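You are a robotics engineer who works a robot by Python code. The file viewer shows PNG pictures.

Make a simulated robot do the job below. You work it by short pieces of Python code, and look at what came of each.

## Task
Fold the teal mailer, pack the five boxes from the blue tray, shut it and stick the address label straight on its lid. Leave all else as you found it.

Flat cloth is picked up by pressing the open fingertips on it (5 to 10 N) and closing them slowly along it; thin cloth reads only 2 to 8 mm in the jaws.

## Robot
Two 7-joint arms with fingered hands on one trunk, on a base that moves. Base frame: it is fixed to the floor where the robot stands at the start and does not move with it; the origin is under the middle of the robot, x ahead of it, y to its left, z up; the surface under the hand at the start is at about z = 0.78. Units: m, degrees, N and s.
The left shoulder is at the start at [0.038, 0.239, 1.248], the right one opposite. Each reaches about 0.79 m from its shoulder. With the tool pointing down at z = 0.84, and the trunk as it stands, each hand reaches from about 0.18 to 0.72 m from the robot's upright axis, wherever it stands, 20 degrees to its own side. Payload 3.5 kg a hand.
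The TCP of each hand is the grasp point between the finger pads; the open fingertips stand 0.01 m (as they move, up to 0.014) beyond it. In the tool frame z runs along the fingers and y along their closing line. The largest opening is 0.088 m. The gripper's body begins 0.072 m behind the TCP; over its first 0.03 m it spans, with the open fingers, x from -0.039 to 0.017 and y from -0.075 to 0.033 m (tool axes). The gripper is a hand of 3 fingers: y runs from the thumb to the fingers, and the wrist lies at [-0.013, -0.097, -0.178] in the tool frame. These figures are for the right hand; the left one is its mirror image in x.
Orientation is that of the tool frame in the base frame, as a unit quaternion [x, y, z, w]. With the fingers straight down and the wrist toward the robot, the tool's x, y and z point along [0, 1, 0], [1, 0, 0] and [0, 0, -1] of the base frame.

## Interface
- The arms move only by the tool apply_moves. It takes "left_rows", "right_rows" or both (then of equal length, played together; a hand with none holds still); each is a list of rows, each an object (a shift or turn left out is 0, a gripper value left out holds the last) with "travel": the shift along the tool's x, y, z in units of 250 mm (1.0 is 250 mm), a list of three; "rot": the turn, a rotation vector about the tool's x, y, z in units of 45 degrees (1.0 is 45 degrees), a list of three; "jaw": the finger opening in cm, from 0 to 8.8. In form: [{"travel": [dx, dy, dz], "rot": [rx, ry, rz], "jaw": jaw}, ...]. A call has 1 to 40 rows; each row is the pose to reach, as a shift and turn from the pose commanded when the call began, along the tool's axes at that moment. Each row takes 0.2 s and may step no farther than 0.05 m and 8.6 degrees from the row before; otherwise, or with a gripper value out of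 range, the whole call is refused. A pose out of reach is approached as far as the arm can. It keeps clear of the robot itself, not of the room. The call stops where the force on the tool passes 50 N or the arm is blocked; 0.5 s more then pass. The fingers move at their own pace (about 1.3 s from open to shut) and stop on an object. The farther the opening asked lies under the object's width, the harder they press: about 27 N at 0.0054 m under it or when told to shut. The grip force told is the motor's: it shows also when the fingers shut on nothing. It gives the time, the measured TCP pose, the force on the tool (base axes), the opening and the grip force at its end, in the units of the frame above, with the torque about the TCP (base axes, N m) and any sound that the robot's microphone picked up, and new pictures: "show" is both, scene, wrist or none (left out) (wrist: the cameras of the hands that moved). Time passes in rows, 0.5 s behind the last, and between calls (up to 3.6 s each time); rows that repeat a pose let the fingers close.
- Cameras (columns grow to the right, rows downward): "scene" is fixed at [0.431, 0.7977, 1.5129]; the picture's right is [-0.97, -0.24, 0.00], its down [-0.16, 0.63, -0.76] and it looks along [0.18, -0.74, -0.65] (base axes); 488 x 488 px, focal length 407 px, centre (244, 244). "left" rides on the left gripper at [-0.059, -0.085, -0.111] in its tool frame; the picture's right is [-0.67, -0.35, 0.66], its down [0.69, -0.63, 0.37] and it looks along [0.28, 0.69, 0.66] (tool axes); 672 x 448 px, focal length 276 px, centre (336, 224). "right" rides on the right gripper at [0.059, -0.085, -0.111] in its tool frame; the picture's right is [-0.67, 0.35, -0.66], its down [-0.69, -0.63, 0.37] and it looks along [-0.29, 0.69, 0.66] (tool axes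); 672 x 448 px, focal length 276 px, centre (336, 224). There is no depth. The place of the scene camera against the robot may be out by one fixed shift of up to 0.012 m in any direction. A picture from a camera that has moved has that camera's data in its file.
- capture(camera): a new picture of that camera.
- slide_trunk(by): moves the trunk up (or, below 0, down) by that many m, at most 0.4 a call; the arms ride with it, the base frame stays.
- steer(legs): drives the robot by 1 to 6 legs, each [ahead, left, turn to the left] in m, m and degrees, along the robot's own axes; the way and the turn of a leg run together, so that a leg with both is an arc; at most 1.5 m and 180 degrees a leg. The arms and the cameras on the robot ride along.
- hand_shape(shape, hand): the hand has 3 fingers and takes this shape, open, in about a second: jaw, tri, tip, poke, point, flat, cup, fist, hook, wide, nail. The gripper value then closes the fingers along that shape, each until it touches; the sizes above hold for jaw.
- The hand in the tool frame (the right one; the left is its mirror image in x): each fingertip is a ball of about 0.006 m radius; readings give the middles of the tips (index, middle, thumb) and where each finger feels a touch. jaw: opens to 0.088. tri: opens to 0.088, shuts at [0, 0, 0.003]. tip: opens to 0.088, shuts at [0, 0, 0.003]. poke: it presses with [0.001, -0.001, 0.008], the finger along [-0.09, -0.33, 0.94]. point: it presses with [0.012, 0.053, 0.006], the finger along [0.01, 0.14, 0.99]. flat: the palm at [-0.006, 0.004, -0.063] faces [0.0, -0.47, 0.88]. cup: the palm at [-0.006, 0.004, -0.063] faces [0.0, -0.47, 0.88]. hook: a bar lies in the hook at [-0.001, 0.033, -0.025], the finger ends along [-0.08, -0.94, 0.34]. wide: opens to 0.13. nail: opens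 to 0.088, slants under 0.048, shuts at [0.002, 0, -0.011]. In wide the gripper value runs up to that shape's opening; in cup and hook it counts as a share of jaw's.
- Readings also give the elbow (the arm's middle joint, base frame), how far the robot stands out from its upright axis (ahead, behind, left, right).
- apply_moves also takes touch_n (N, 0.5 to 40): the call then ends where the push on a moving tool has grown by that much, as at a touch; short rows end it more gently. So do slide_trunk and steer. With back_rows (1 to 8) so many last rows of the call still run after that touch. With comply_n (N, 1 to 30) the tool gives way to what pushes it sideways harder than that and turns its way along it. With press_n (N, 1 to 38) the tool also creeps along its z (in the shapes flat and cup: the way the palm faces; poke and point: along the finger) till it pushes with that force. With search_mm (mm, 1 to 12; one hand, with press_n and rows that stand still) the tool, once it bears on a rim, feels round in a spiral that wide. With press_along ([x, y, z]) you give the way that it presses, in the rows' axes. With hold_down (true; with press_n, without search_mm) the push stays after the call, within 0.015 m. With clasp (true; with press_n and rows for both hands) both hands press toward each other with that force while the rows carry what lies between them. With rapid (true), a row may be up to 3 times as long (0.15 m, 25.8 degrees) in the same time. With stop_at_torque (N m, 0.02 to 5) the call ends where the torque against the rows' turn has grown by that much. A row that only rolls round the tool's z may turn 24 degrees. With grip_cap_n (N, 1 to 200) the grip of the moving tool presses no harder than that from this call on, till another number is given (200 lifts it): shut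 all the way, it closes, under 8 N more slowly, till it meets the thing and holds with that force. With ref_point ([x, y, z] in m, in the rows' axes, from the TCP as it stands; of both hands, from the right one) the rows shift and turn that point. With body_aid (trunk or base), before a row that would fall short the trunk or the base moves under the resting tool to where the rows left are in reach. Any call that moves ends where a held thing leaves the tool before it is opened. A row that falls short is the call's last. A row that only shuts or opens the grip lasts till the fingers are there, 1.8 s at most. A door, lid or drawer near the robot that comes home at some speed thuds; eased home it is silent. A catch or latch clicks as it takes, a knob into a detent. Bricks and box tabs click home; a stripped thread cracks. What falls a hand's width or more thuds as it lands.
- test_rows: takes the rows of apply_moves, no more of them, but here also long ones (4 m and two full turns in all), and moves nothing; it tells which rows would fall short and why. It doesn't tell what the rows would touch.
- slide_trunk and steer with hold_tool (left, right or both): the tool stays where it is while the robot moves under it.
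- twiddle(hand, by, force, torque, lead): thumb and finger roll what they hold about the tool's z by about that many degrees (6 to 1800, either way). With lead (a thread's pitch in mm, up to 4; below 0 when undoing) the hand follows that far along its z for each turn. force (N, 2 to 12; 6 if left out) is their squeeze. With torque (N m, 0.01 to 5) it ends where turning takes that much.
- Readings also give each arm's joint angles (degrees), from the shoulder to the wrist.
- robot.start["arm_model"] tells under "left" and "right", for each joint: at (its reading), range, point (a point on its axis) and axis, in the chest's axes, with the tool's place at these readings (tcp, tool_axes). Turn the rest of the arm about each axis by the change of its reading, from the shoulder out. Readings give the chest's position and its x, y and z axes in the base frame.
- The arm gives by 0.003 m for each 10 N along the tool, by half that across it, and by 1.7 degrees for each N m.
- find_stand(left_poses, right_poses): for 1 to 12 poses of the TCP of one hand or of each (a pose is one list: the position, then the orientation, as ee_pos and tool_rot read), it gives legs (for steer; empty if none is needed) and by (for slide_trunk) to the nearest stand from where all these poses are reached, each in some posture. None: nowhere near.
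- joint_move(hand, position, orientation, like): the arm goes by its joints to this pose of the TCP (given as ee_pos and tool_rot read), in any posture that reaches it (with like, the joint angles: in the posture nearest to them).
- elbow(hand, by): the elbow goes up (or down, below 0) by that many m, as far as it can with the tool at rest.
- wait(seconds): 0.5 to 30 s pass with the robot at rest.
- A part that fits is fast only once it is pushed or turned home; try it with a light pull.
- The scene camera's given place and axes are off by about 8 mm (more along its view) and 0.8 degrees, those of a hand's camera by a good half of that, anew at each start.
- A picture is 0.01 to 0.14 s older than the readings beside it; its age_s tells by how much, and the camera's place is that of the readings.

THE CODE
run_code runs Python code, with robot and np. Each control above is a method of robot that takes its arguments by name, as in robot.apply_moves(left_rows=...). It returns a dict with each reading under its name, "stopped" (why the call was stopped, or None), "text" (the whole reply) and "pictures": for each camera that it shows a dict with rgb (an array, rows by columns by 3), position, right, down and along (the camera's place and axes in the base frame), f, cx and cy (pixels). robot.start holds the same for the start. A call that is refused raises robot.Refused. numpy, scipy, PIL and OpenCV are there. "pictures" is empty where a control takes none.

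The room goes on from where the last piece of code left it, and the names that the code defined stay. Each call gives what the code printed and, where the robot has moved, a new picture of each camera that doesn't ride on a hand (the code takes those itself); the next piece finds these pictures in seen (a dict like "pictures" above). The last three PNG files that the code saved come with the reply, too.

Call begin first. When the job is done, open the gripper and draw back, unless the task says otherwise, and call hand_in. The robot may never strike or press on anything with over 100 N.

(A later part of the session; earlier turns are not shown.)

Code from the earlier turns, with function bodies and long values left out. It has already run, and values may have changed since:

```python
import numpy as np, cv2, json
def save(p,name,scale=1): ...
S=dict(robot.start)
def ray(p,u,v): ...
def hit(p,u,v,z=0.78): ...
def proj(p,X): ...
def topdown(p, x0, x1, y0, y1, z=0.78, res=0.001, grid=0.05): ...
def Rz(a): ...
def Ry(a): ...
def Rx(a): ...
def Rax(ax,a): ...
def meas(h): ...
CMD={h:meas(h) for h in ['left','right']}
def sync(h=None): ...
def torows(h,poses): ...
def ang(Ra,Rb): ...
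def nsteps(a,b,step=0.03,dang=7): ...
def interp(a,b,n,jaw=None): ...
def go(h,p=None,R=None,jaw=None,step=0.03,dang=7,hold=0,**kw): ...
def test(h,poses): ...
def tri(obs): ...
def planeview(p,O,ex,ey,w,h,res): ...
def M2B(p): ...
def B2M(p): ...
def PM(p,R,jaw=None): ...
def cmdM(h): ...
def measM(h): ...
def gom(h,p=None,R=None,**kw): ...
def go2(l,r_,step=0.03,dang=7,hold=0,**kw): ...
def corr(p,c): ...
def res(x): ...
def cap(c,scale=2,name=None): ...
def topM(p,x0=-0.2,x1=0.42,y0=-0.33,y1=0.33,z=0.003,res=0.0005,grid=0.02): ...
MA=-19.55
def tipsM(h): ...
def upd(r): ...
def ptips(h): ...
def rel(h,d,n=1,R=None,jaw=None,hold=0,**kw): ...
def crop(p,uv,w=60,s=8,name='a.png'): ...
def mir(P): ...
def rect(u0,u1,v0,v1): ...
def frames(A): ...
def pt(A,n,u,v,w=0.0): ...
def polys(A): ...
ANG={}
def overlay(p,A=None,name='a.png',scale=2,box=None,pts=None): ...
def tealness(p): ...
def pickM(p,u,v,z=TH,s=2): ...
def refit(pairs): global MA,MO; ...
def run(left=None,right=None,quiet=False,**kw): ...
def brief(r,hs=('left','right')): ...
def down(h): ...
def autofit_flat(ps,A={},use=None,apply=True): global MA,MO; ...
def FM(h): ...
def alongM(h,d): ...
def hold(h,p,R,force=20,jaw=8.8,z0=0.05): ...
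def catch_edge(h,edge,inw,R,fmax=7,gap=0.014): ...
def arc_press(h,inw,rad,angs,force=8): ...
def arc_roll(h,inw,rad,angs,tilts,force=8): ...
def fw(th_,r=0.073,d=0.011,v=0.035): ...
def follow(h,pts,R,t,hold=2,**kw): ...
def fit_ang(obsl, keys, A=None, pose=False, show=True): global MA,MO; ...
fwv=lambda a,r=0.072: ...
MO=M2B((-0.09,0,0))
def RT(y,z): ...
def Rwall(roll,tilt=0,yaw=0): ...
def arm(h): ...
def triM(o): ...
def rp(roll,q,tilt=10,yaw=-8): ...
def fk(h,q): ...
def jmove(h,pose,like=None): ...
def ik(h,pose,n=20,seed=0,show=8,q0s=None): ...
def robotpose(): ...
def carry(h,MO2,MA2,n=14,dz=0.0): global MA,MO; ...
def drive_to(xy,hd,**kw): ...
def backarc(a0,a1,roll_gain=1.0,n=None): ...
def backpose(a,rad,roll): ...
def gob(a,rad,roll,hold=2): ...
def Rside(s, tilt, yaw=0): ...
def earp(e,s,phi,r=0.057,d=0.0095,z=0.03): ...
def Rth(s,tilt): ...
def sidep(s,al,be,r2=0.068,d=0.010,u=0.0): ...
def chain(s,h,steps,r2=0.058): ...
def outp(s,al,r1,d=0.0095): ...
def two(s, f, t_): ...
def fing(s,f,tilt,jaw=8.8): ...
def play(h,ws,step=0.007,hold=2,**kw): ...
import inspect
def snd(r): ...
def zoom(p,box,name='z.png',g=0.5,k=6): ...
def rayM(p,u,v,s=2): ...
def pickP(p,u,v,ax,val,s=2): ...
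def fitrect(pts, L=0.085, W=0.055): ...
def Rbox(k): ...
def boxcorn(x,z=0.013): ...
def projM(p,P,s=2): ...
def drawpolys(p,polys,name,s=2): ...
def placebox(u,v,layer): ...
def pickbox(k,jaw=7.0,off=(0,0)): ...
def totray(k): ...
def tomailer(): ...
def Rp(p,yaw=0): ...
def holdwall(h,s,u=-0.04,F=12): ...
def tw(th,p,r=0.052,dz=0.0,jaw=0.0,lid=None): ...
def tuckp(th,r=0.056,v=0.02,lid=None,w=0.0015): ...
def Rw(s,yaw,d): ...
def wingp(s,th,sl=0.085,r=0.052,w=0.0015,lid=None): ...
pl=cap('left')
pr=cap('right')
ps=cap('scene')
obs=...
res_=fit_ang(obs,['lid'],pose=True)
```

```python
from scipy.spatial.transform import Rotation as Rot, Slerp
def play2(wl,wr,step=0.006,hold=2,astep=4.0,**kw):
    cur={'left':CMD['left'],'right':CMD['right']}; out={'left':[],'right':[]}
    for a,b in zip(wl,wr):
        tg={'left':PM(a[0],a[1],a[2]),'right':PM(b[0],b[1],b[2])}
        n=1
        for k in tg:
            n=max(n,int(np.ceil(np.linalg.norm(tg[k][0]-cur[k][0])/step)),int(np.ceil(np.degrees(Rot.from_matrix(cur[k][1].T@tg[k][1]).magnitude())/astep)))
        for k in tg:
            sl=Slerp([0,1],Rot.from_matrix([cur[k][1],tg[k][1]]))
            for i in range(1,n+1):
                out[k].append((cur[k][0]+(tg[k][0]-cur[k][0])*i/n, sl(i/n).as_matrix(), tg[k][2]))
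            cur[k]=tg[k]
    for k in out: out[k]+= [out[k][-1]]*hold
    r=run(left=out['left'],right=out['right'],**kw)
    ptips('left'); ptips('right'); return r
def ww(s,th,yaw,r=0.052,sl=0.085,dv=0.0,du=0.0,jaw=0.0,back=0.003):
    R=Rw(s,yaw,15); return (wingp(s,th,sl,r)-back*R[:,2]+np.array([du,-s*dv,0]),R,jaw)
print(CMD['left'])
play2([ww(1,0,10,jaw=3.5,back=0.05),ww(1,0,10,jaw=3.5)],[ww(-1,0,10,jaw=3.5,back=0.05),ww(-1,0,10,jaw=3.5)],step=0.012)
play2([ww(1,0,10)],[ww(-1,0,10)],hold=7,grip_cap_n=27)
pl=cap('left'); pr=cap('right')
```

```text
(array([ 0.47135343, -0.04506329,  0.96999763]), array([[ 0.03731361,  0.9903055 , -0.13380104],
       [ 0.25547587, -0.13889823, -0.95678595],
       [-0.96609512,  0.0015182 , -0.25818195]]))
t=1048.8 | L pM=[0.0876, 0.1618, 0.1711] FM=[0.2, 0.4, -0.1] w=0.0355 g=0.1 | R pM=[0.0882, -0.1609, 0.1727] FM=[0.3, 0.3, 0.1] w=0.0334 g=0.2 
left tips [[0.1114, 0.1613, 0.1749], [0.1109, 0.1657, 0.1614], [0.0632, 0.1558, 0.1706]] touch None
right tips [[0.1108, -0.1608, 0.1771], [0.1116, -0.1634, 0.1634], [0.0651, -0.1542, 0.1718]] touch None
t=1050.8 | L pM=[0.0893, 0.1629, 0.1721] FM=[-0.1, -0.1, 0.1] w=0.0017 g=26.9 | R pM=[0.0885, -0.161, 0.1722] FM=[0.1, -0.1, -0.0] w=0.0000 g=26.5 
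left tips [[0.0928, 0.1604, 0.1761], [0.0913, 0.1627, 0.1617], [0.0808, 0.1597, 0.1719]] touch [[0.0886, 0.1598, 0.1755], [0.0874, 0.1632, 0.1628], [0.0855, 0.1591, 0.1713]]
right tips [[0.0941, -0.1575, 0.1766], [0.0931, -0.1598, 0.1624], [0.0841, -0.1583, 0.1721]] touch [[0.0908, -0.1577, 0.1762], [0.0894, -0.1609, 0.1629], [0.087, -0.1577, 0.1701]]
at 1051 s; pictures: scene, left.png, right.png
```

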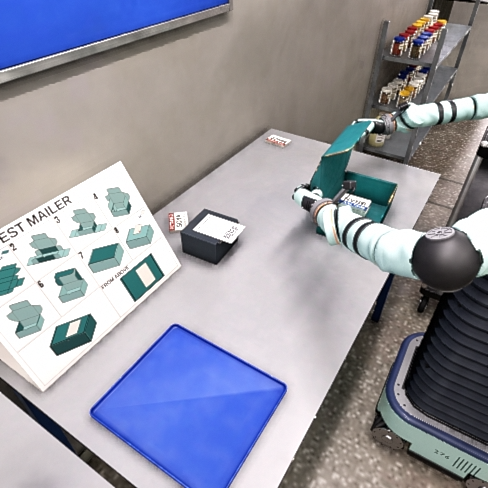

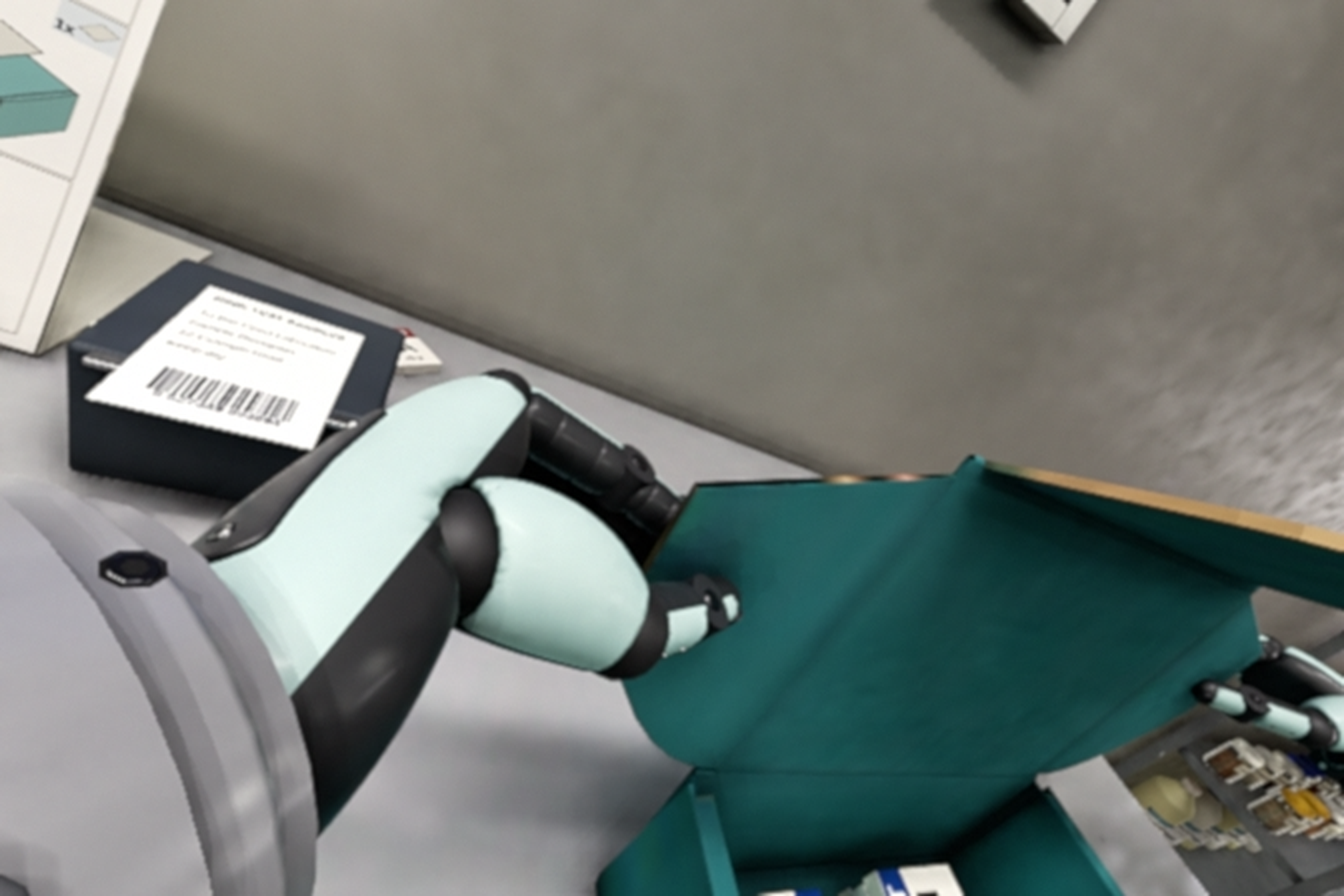

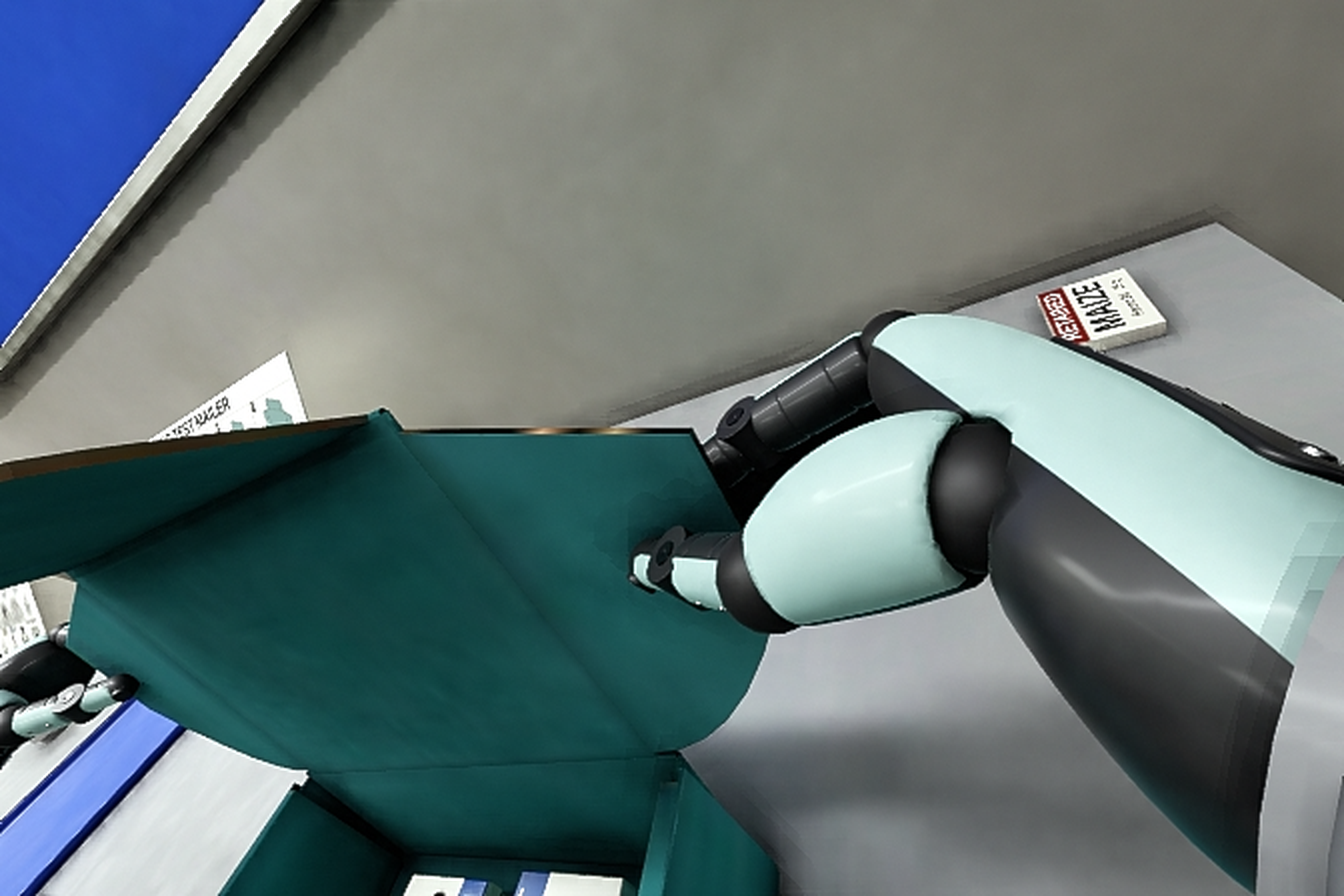

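```python
seq=[(15,22,0.002),(30,32,0.0035),(45,41,0.004)]
play2([ww(1,t,y,dv=d) for t,y,d in seq],[ww(-1,t,y,dv=d) for t,y,d in seq],step=0.005)
pl=cap('left'); pr=cap('right'); A=dict(ANG); A.update({'WL':45,'WR':45}); overlay(pl,A,'ol.png'); overlay(pr,A,'or.png')
```

```text
t=1053.5 | L pM=[0.0521, 0.1426, 0.1755] FM=[-0.9, 5.6, 2.6] w=0.0000 g=27.5 | R pM=[0.0517, -0.1443, 0.1749] FM=[-0.4, -5.1, -0.6] w=0.0000 g=26.8 
left tips [[0.0565, 0.1423, 0.1795], [0.052, 0.1437, 0.1663], [0.0485, 0.1358, 0.176]] touch [[0.0543, 0.1392, 0.1797], [0.0506, 0.1411, 0.166], [0.0495, 0.1389, 0.1766]]
right tips [[0.0582, -0.1442, 0.1793], [0.0556, -0.1458, 0.1655], [0.0493, -0.1397, 0.1748]] touch [[0.0559, -0.1429, 0.1791], [0.0527, -0.1428, 0.1654], [0.0515, -0.1408, 0.1739]]
at 1053 s; pictures: scene, right.png, ol.png, or.png
```

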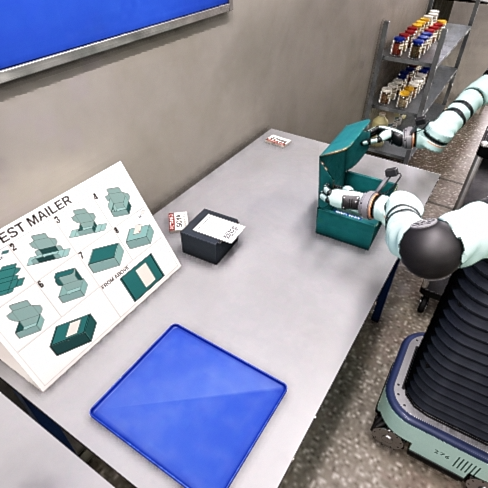

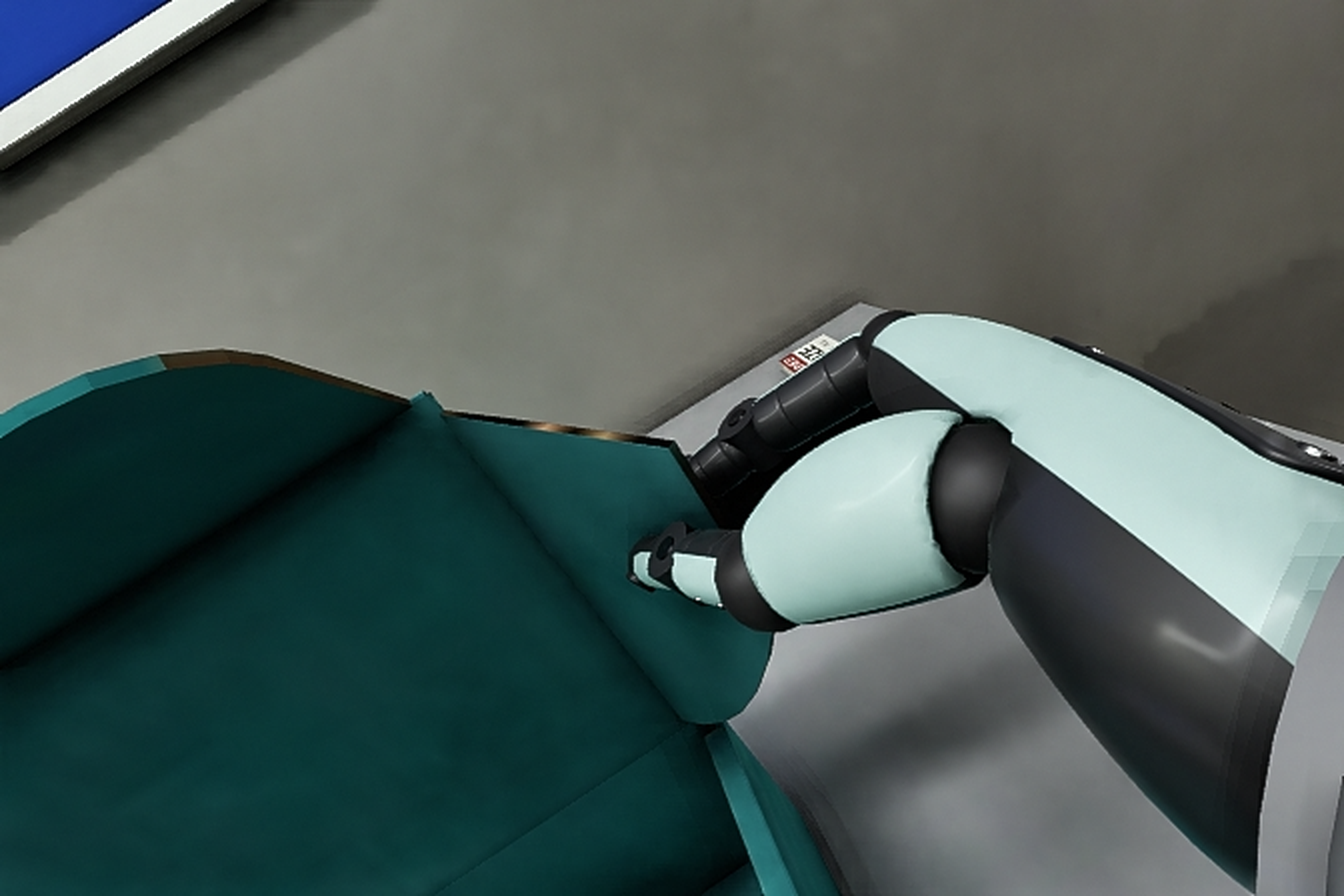

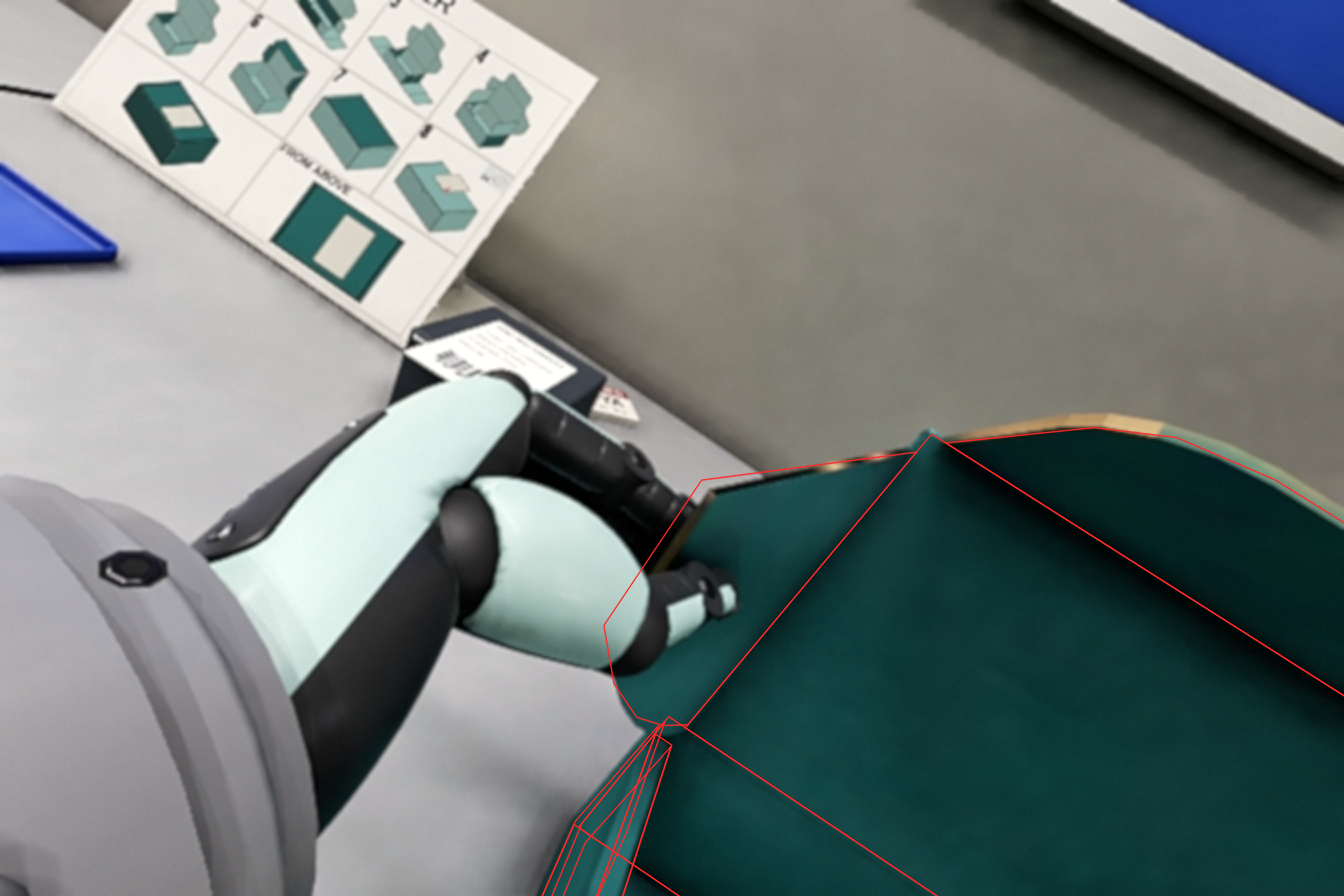

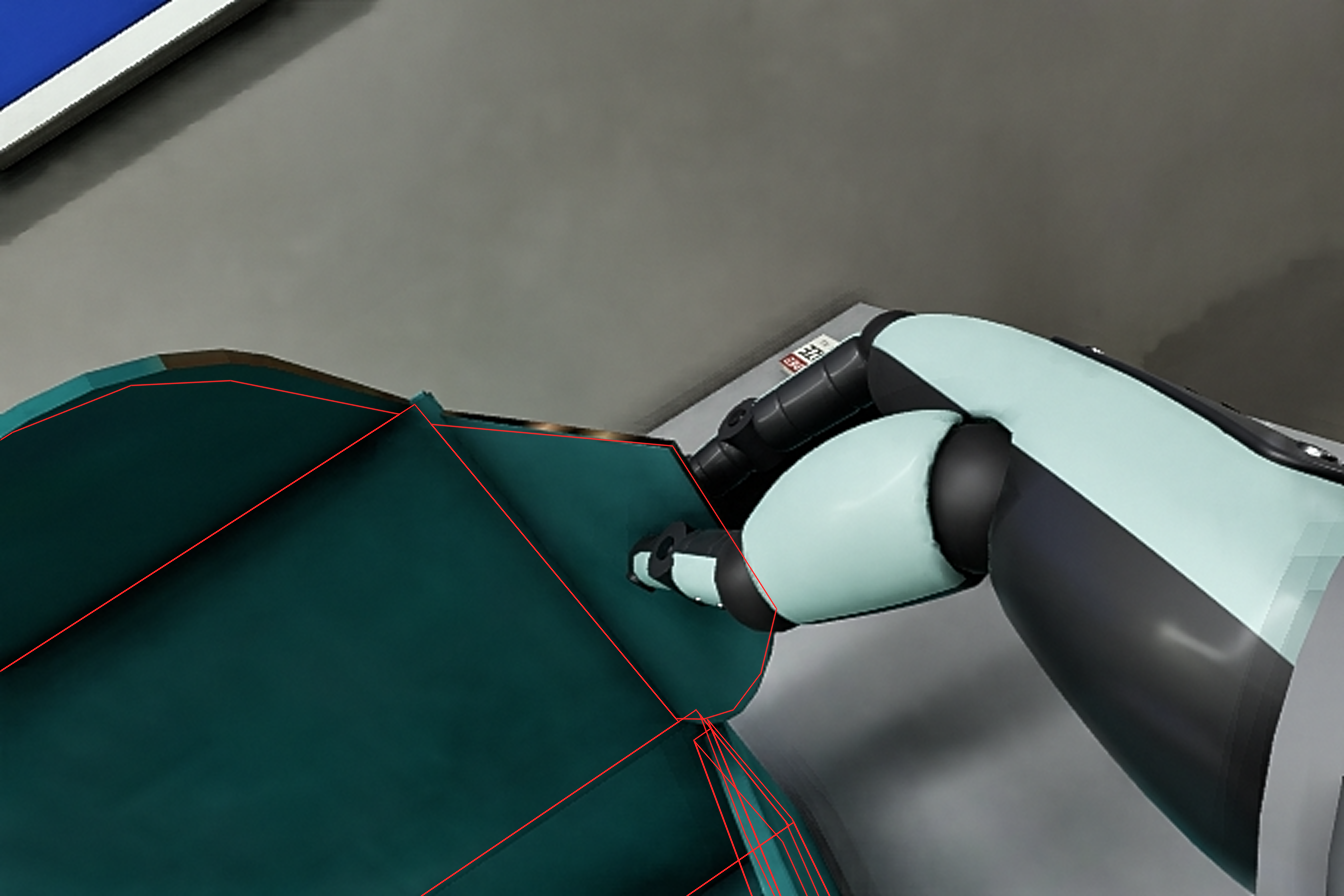

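```python
seq=[(60,50,0.003),(75,59,0.0025)]
play2([ww(1,t,y,dv=d) for t,y,d in seq],[ww(-1,t,y,dv=d) for t,y,d in seq],step=0.005)
seq=[(87,66,0.002),(98,72,0.002)]
play2([ww(1,t,y,dv=d) for t,y,d in seq],[ww(-1,t,y,dv=d) for t,y,d in seq],step=0.005)
print(S['left_joint angles'],S['right_joint angles'])
pl=cap('left'); pr=cap('right'); A=dict(ANG); A.update({'WL':98,'WR':98}); overlay(pl,A,'ol.png'); overlay(pr,A,'or.png')
```

```text
t=1055.3 | L pM=[0.0375, 0.1204, 0.1755] FM=[-0.3, 8.2, 1.1] w=0.0000 g=26.5 | R pM=[0.0391, -0.1228, 0.1765] FM=[0.1, -7.9, -1.0] w=0.0000 g=27.1 
left tips [[0.0416, 0.1214, 0.1792], [0.0384, 0.1223, 0.1661], [0.0362, 0.1129, 0.1759]] touch [[0.0414, 0.1185, 0.178], [0.0415, 0.1178, 0.1675], [0.0361, 0.1163, 0.1756]]
right tips [[0.0454, -0.1247, 0.1809], [0.0424, -0.1254, 0.1671], [0.0388, -0.1174, 0.1768]] touch [[0.0437, -0.122, 0.1803], [0.0431, -0.1239, 0.1669], [0.0401, -0.1199, 0.1764]]
t=1057.3 | L pM=[0.0368, 0.1007, 0.1762] FM=[-1.0, 13.6, 1.5] w=0.0007 g=27.5 | R pM=[0.0359, -0.1026, 0.1783] FM=[-0.7, -14.2, 0.8] w=0.0000 g=27.2 
left tips [[0.0426, 0.103, 0.1805], [0.0398, 0.1054, 0.1652], [0.0369, 0.0931, 0.1749]] touch [[0.0417, 0.1005, 0.1812], [0.0441, 0.1015, 0.1676], [0.0186, 0.0955, 0.1798]]
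right tips [[0.0413, -0.1068, 0.1818], [0.0382, -0.1082, 0.1671], [0.0365, -0.0975, 0.1783]] touch [[0.0414, -0.1052, 0.1824], [0.0424, -0.1054, 0.1678], [0.0173, -0.0999, 0.1825]]
[66.1, 36.0, -84.8, 114.7, 104.6, 152.9, -57.1] [64.0, 36.4, -82.9, 114.8, 109.7, 142.2, -51.4]
at 1057 s; pictures: scene, right.png, ol.png, or.png
```

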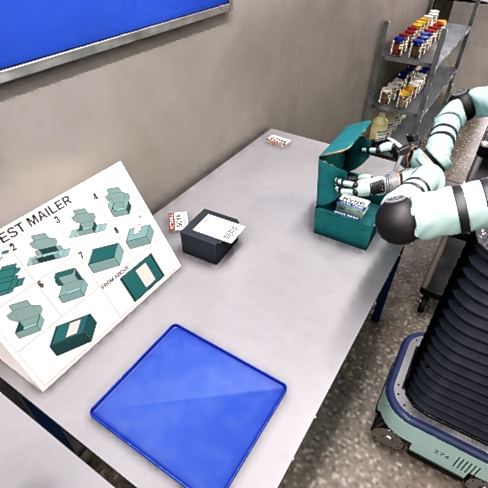

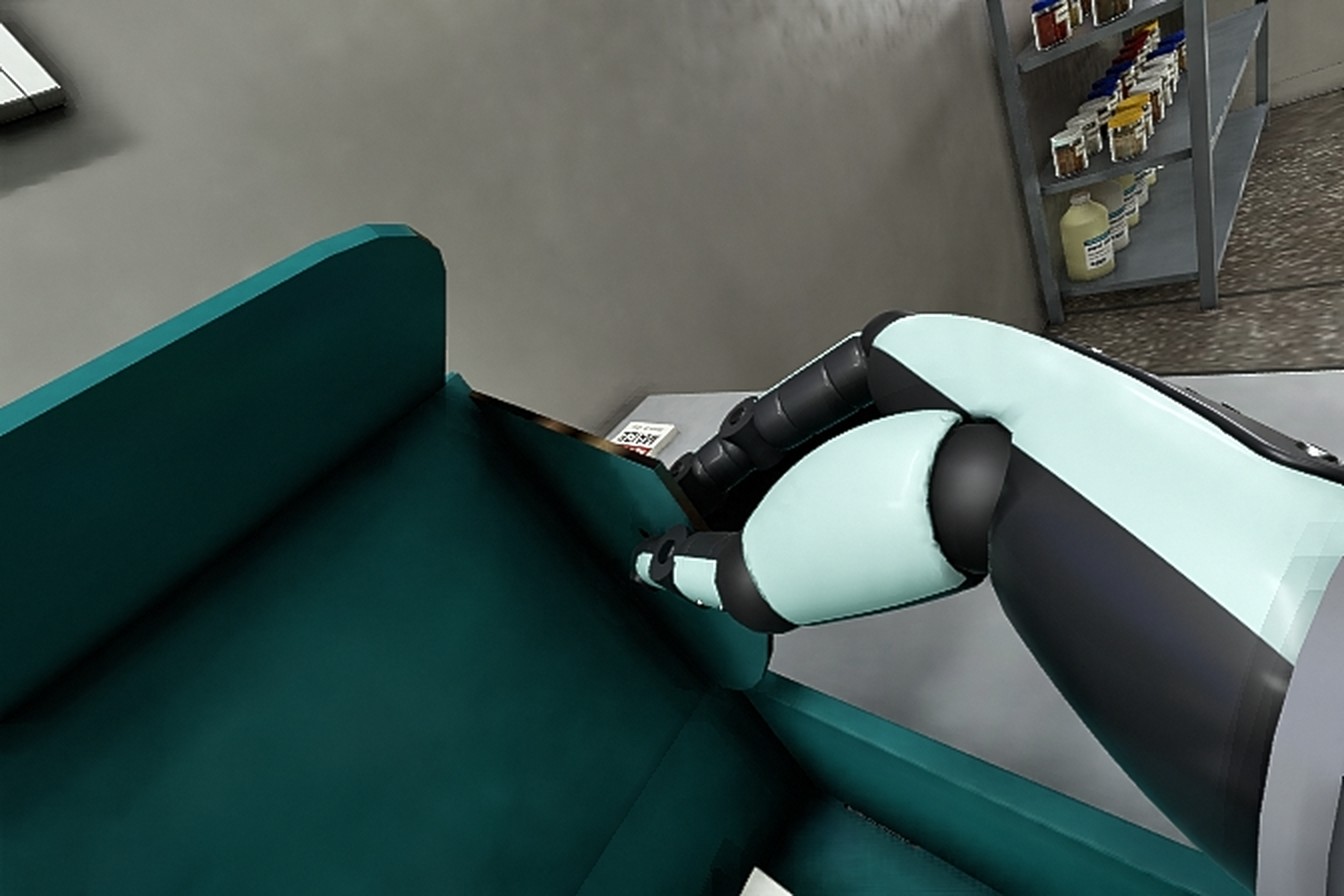

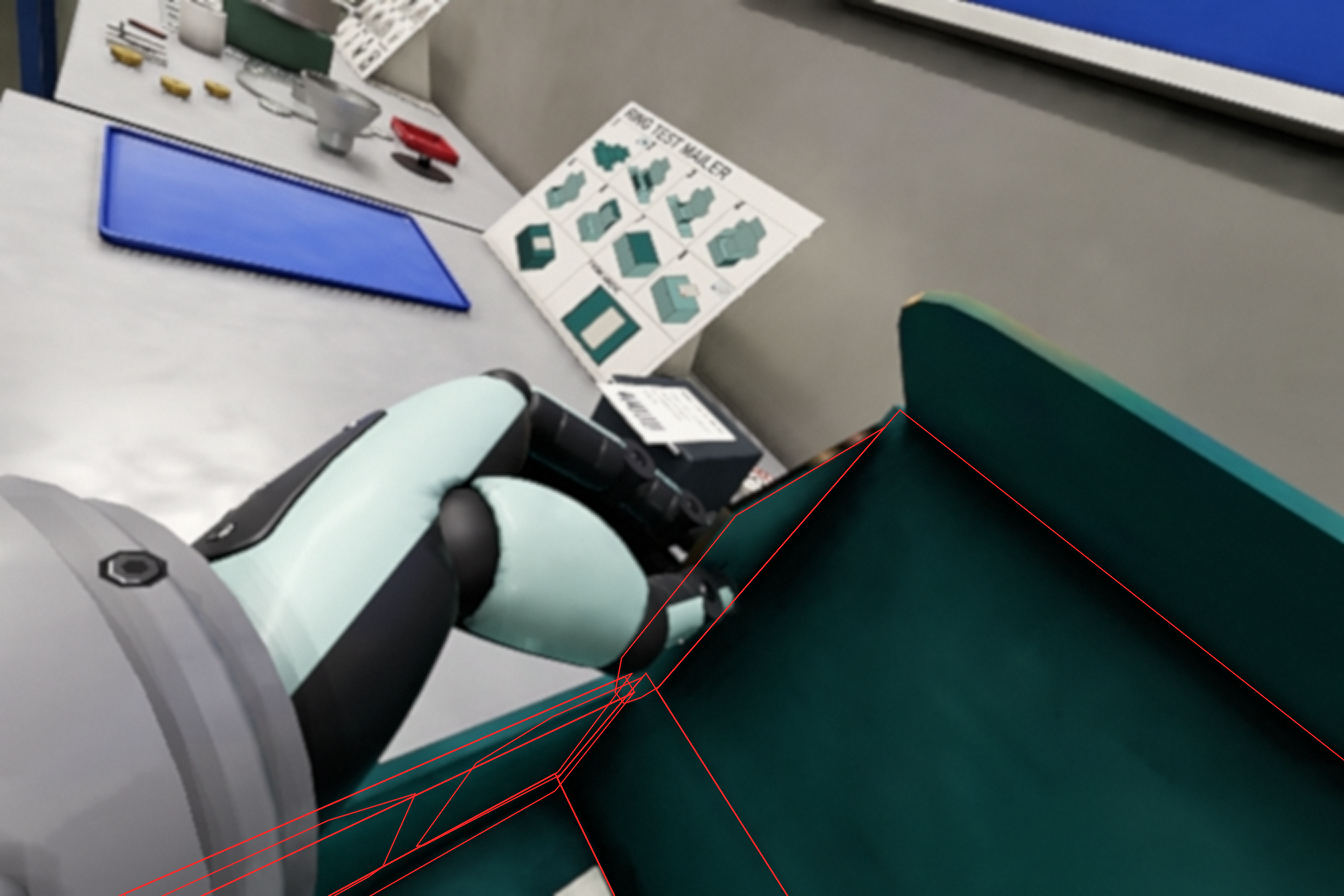

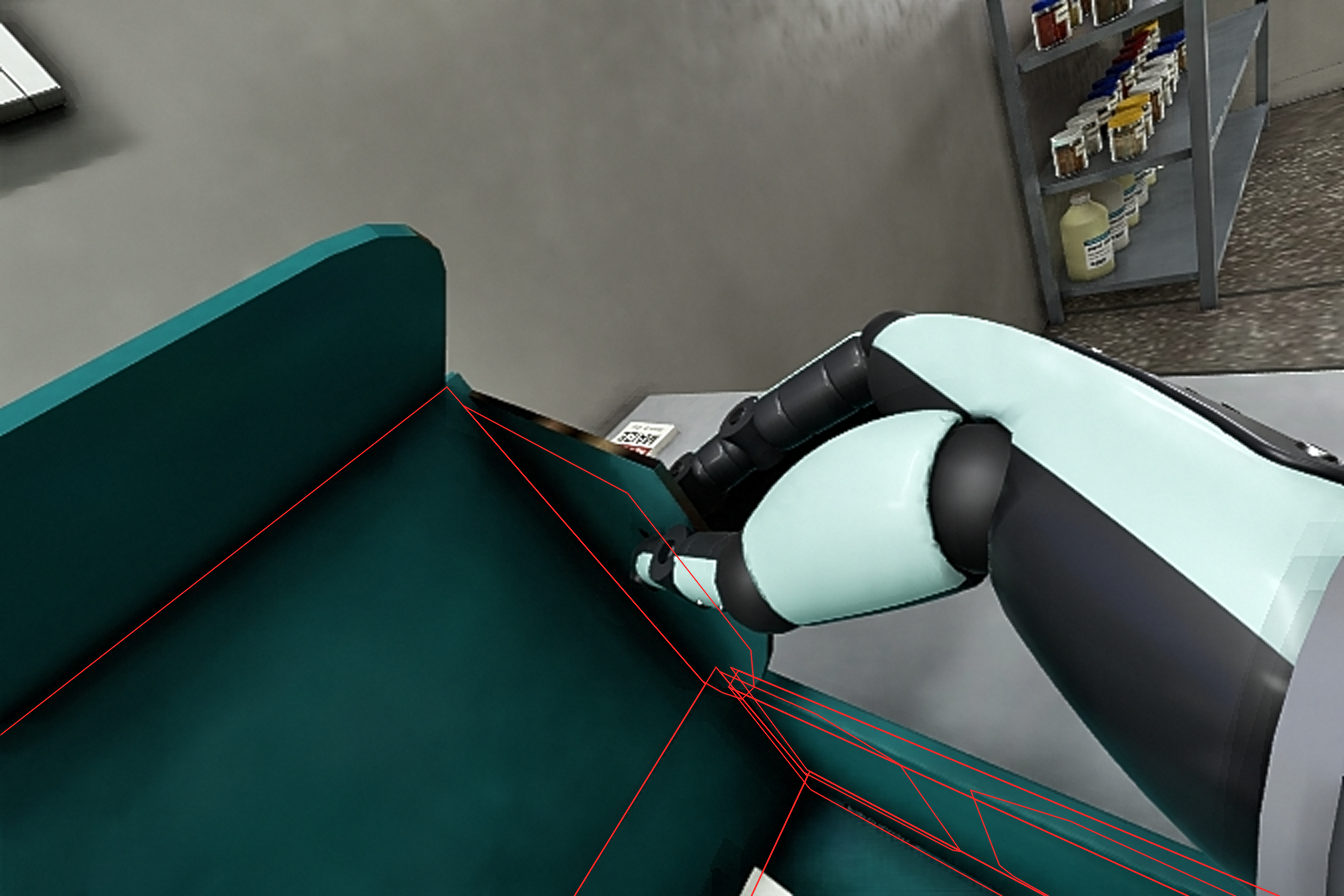

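```python
seq=[(80,64,0.002),(63,54,0.001)]
play2([ww(1,t,y,dv=d) for t,y,d in seq],[ww(-1,t,y,dv=d) for t,y,d in seq],step=0.005)
play2([ww(1,63,54,jaw=3.5)],[ww(-1,63,54,jaw=3.5)],hold=4)
play2([ww(1,63,54,jaw=3.5,back=0.065)],[ww(-1,63,54,jaw=3.5,back=0.065)],step=0.012,hold=1)
pl=cap('left'); pr=cap('right'); A=dict(ANG); A.update({'WL':62,'WR':60}); overlay(pl,A,'ol.png'); overlay(pr,A,'or.png')
```

```text
t=1059.5 | L pM=[0.0418, 0.1302, 0.1764] FM=[0.2, 1.3, -0.1] w=0.0000 g=27.1 | R pM=[0.0427, -0.1308, 0.1758] FM=[0.3, -0.9, -0.0] w=0.0000 g=27.8 
left tips [[0.045, 0.131, 0.1806], [0.0415, 0.1312, 0.1668], [0.0393, 0.1228, 0.1755]] touch [[0.0453, 0.1274, 0.182], [0.0413, 0.1288, 0.1666], [0.0401, 0.1267, 0.1752]]
right tips [[0.0486, -0.1325, 0.1798], [0.0463, -0.134, 0.1655], [0.0401, -0.1255, 0.1751]] touch [[0.0473, -0.1293, 0.1802], [0.0443, -0.1302, 0.1648], [0.0427, -0.1282, 0.1736]]
t=1061.0 | L pM=[0.0417, 0.1304, 0.1769] FM=[0.0, -0.0, -0.1] w=0.0337 g=0.1 | R pM=[0.0421, -0.131, 0.1769] FM=[0.0, -0.2, 0.1] w=0.0342 g=0.1 
left tips [[0.0589, 0.1461, 0.1811], [0.0561, 0.1483, 0.1675], [0.0294, 0.1103, 0.1751]] touch None
right tips [[0.0588, -0.1476, 0.1812], [0.0558, -0.1498, 0.1677], [0.0295, -0.1098, 0.1753]] touch None
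t=1062.8 | L pM=[-0.0073, 0.1661, 0.1934] FM=[-0.6, -0.2, 0.5] w=0.0349 g=0.1 | R pM=[-0.0064, -0.1669, 0.1931] FM=[-0.1, -0.8, -0.2] w=0.0353 g=0.0 
left tips [[0.0098, 0.1819, 0.1976], [0.0071, 0.1839, 0.1839], [-0.0196, 0.146, 0.1917]] touch None
right tips [[0.0114, -0.1836, 0.197], [0.0073, -0.1856, 0.1837], [-0.019, -0.1456, 0.1917]] touch None
at 1063 s; pictures: scene, right.png, ol.png, or.png
```

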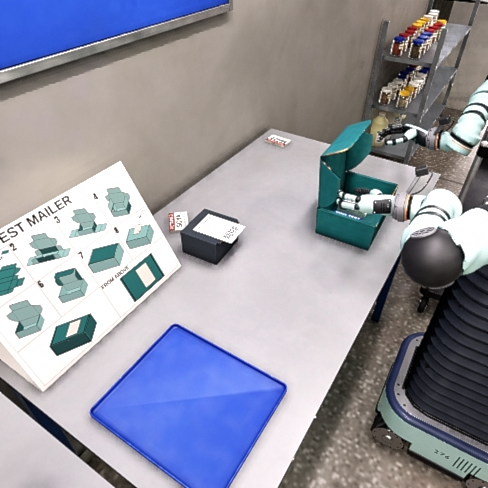

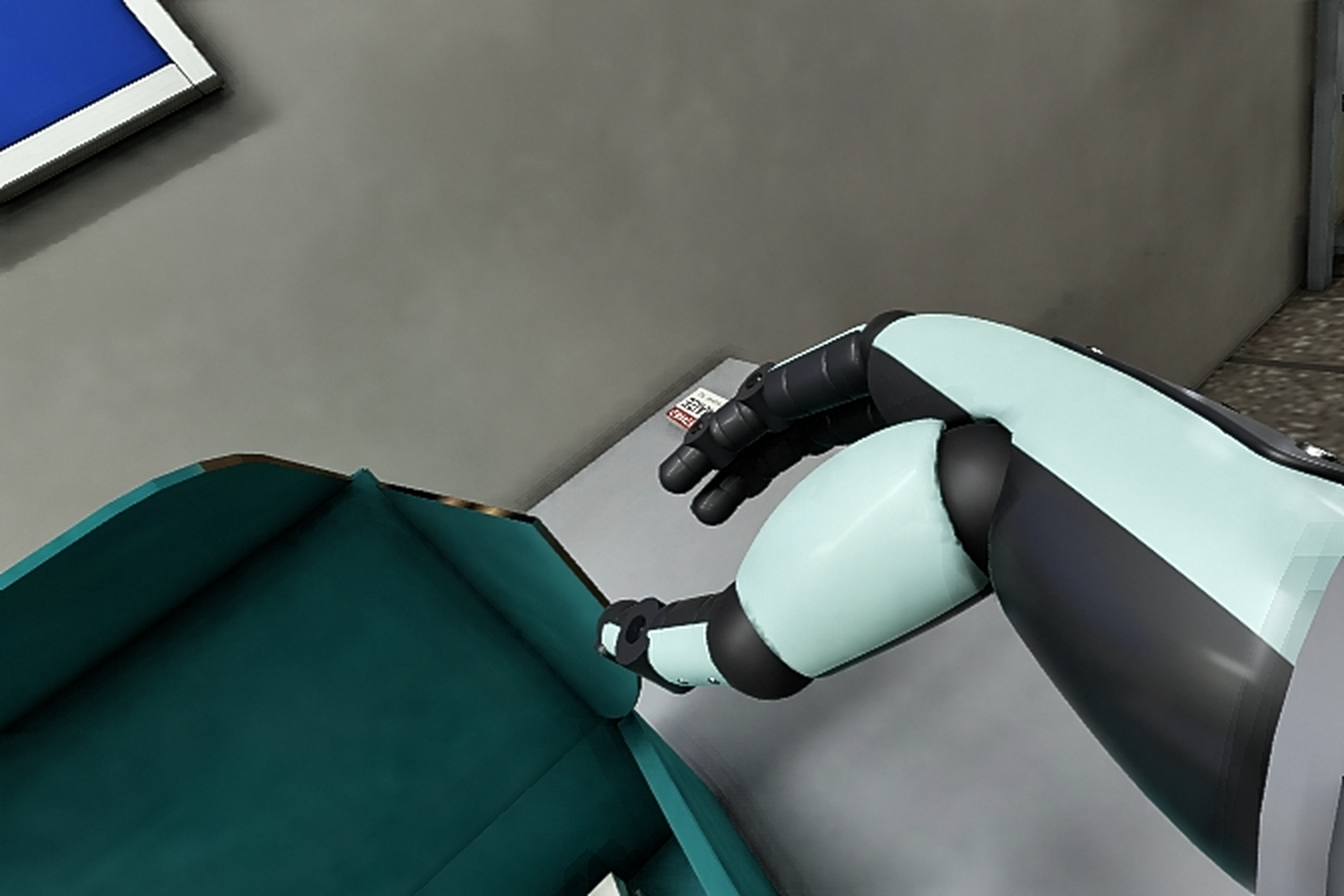

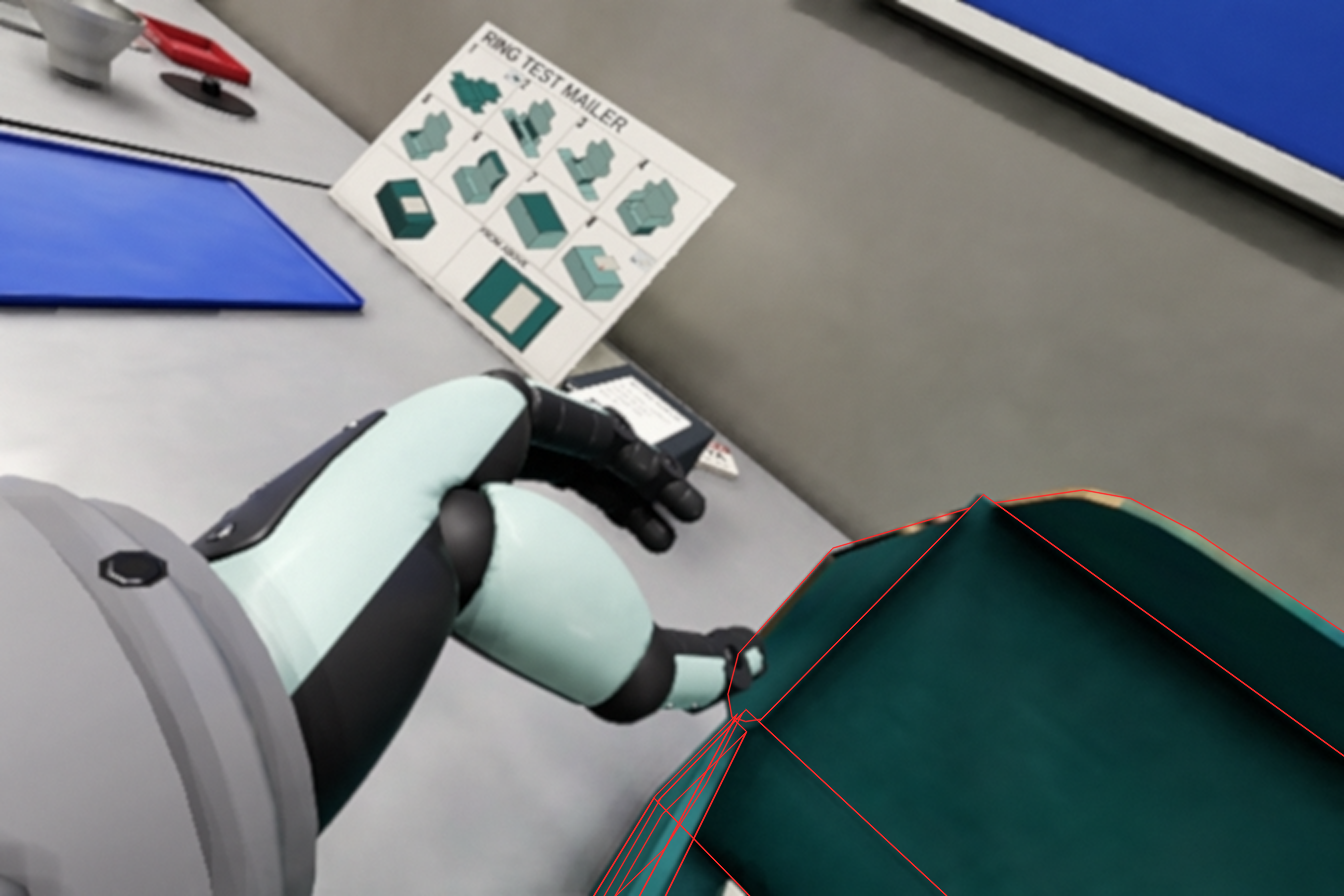

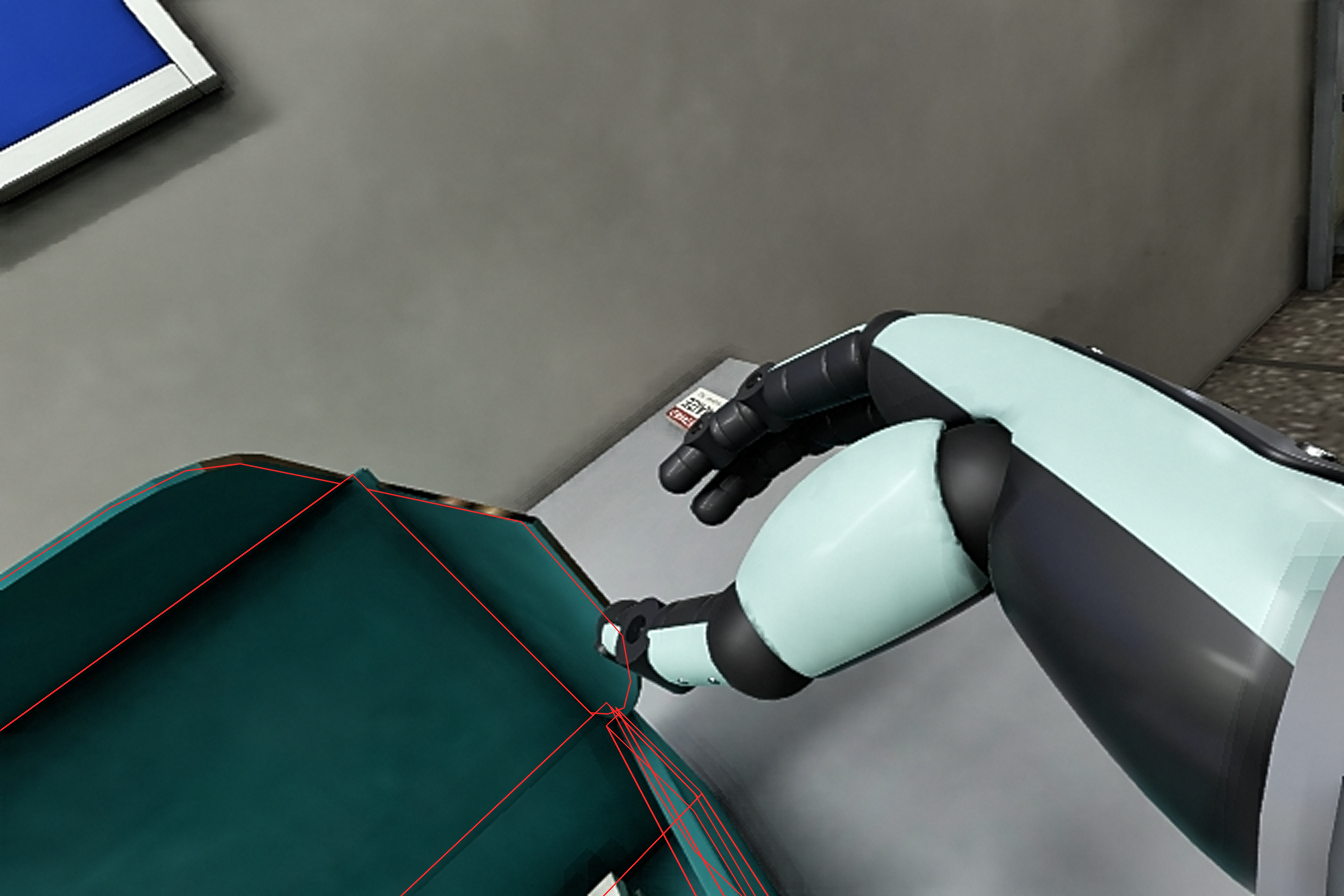

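```python
MO=np.array(M2B([0,-0.002,0])); print(MO)
ANG.update({'WL':61,'WR':60})
def wpush(s,th,lid,sl=0.095,r=0.052,yaw=5,d=25,out=0.0,jaw=0.6):
    R=Rw(s,yaw,d); c=wingp(s,th,sl,r,w=-0.005,lid=lid)+np.array([0,s*out,0]); return (c-0.003*R[:,2],R,jaw)
L0=ANG['lid']
for s_,h_ in ((1,'left'),(-1,'right')):
    ws=[wpush(s_,61,L0,out=0.06),wpush(s_,61,L0),wpush(s_,98,L0),wpush(s_,98,25),wpush(s_,98,50)]
    print([np.round(w[0],3).tolist() for w in ws]); t_=test(h_,[PM(*w) for w in ws])
wl=[([-0.01,0.205,0.195],Rw(1,30,20),0.6),wpush(1,61,L0,out=0.05)]; wr=[([-0.01,-0.205,0.195],Rw(-1,30,20),0.6),wpush(-1,61,L0,out=0.05)]
play2(wl,wr,step=0.02,astep=6,hold=2)
print(S['left_joint angles'],S['right_joint angles'])
pl=cap('left'); pr=cap('right'); overlay(pl,ANG,'ol.png'); overlay(pr,ANG,'or.png')
```

```text
[ 0.32848422 -0.23890969  0.7805    ]
[[0.049, 0.199, 0.187], [0.049, 0.139, 0.187], [0.04, 0.107, 0.187], [0.002, 0.107, 0.159], [-0.021, 0.107, 0.118]]
every row is in reach
left fingertips at the last pose, as now bent (base frame): [[0.361, -0.139, 0.902], [0.362, -0.134, 0.889], [0.315, -0.126, 0.897]]
[[0.049, -0.199, 0.187], [0.049, -0.139, 0.187], [0.04, -0.107, 0.187], [0.002, -0.107, 0.159], [-0.021, -0.107, 0.118]]
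every row is in reach
right fingertips at the last pose, as now bent (base frame): [[0.302, -0.34, 0.902], [0.299, -0.345, 0.889], [0.256, -0.325, 0.896]]
t=1065.6 | L pM=[0.0493, 0.1896, 0.1872] FM=[-0.1, -0.4, -0.1] w=0.0058 g=0.0 | R pM=[0.0479, -0.1913, 0.1872] FM=[0.2, 0.3, 0.1] w=0.0043 g=0.1 
left tips [[0.058, 0.1848, 0.1911], [0.0577, 0.1917, 0.178], [0.0401, 0.186, 0.186]] touch None
right tips [[0.0569, -0.186, 0.1898], [0.057, -0.1932, 0.1778], [0.039, -0.189, 0.1867]] touch None
[46.6, 77.4, -59.6, 108.2, 115.7, -2.2, 35.9] [43.0, 71.7, -51.0, 102.8, 124.2, -12.7, 28.4]
at 1066 s; pictures: scene, right.png, ol.png, or.png
```

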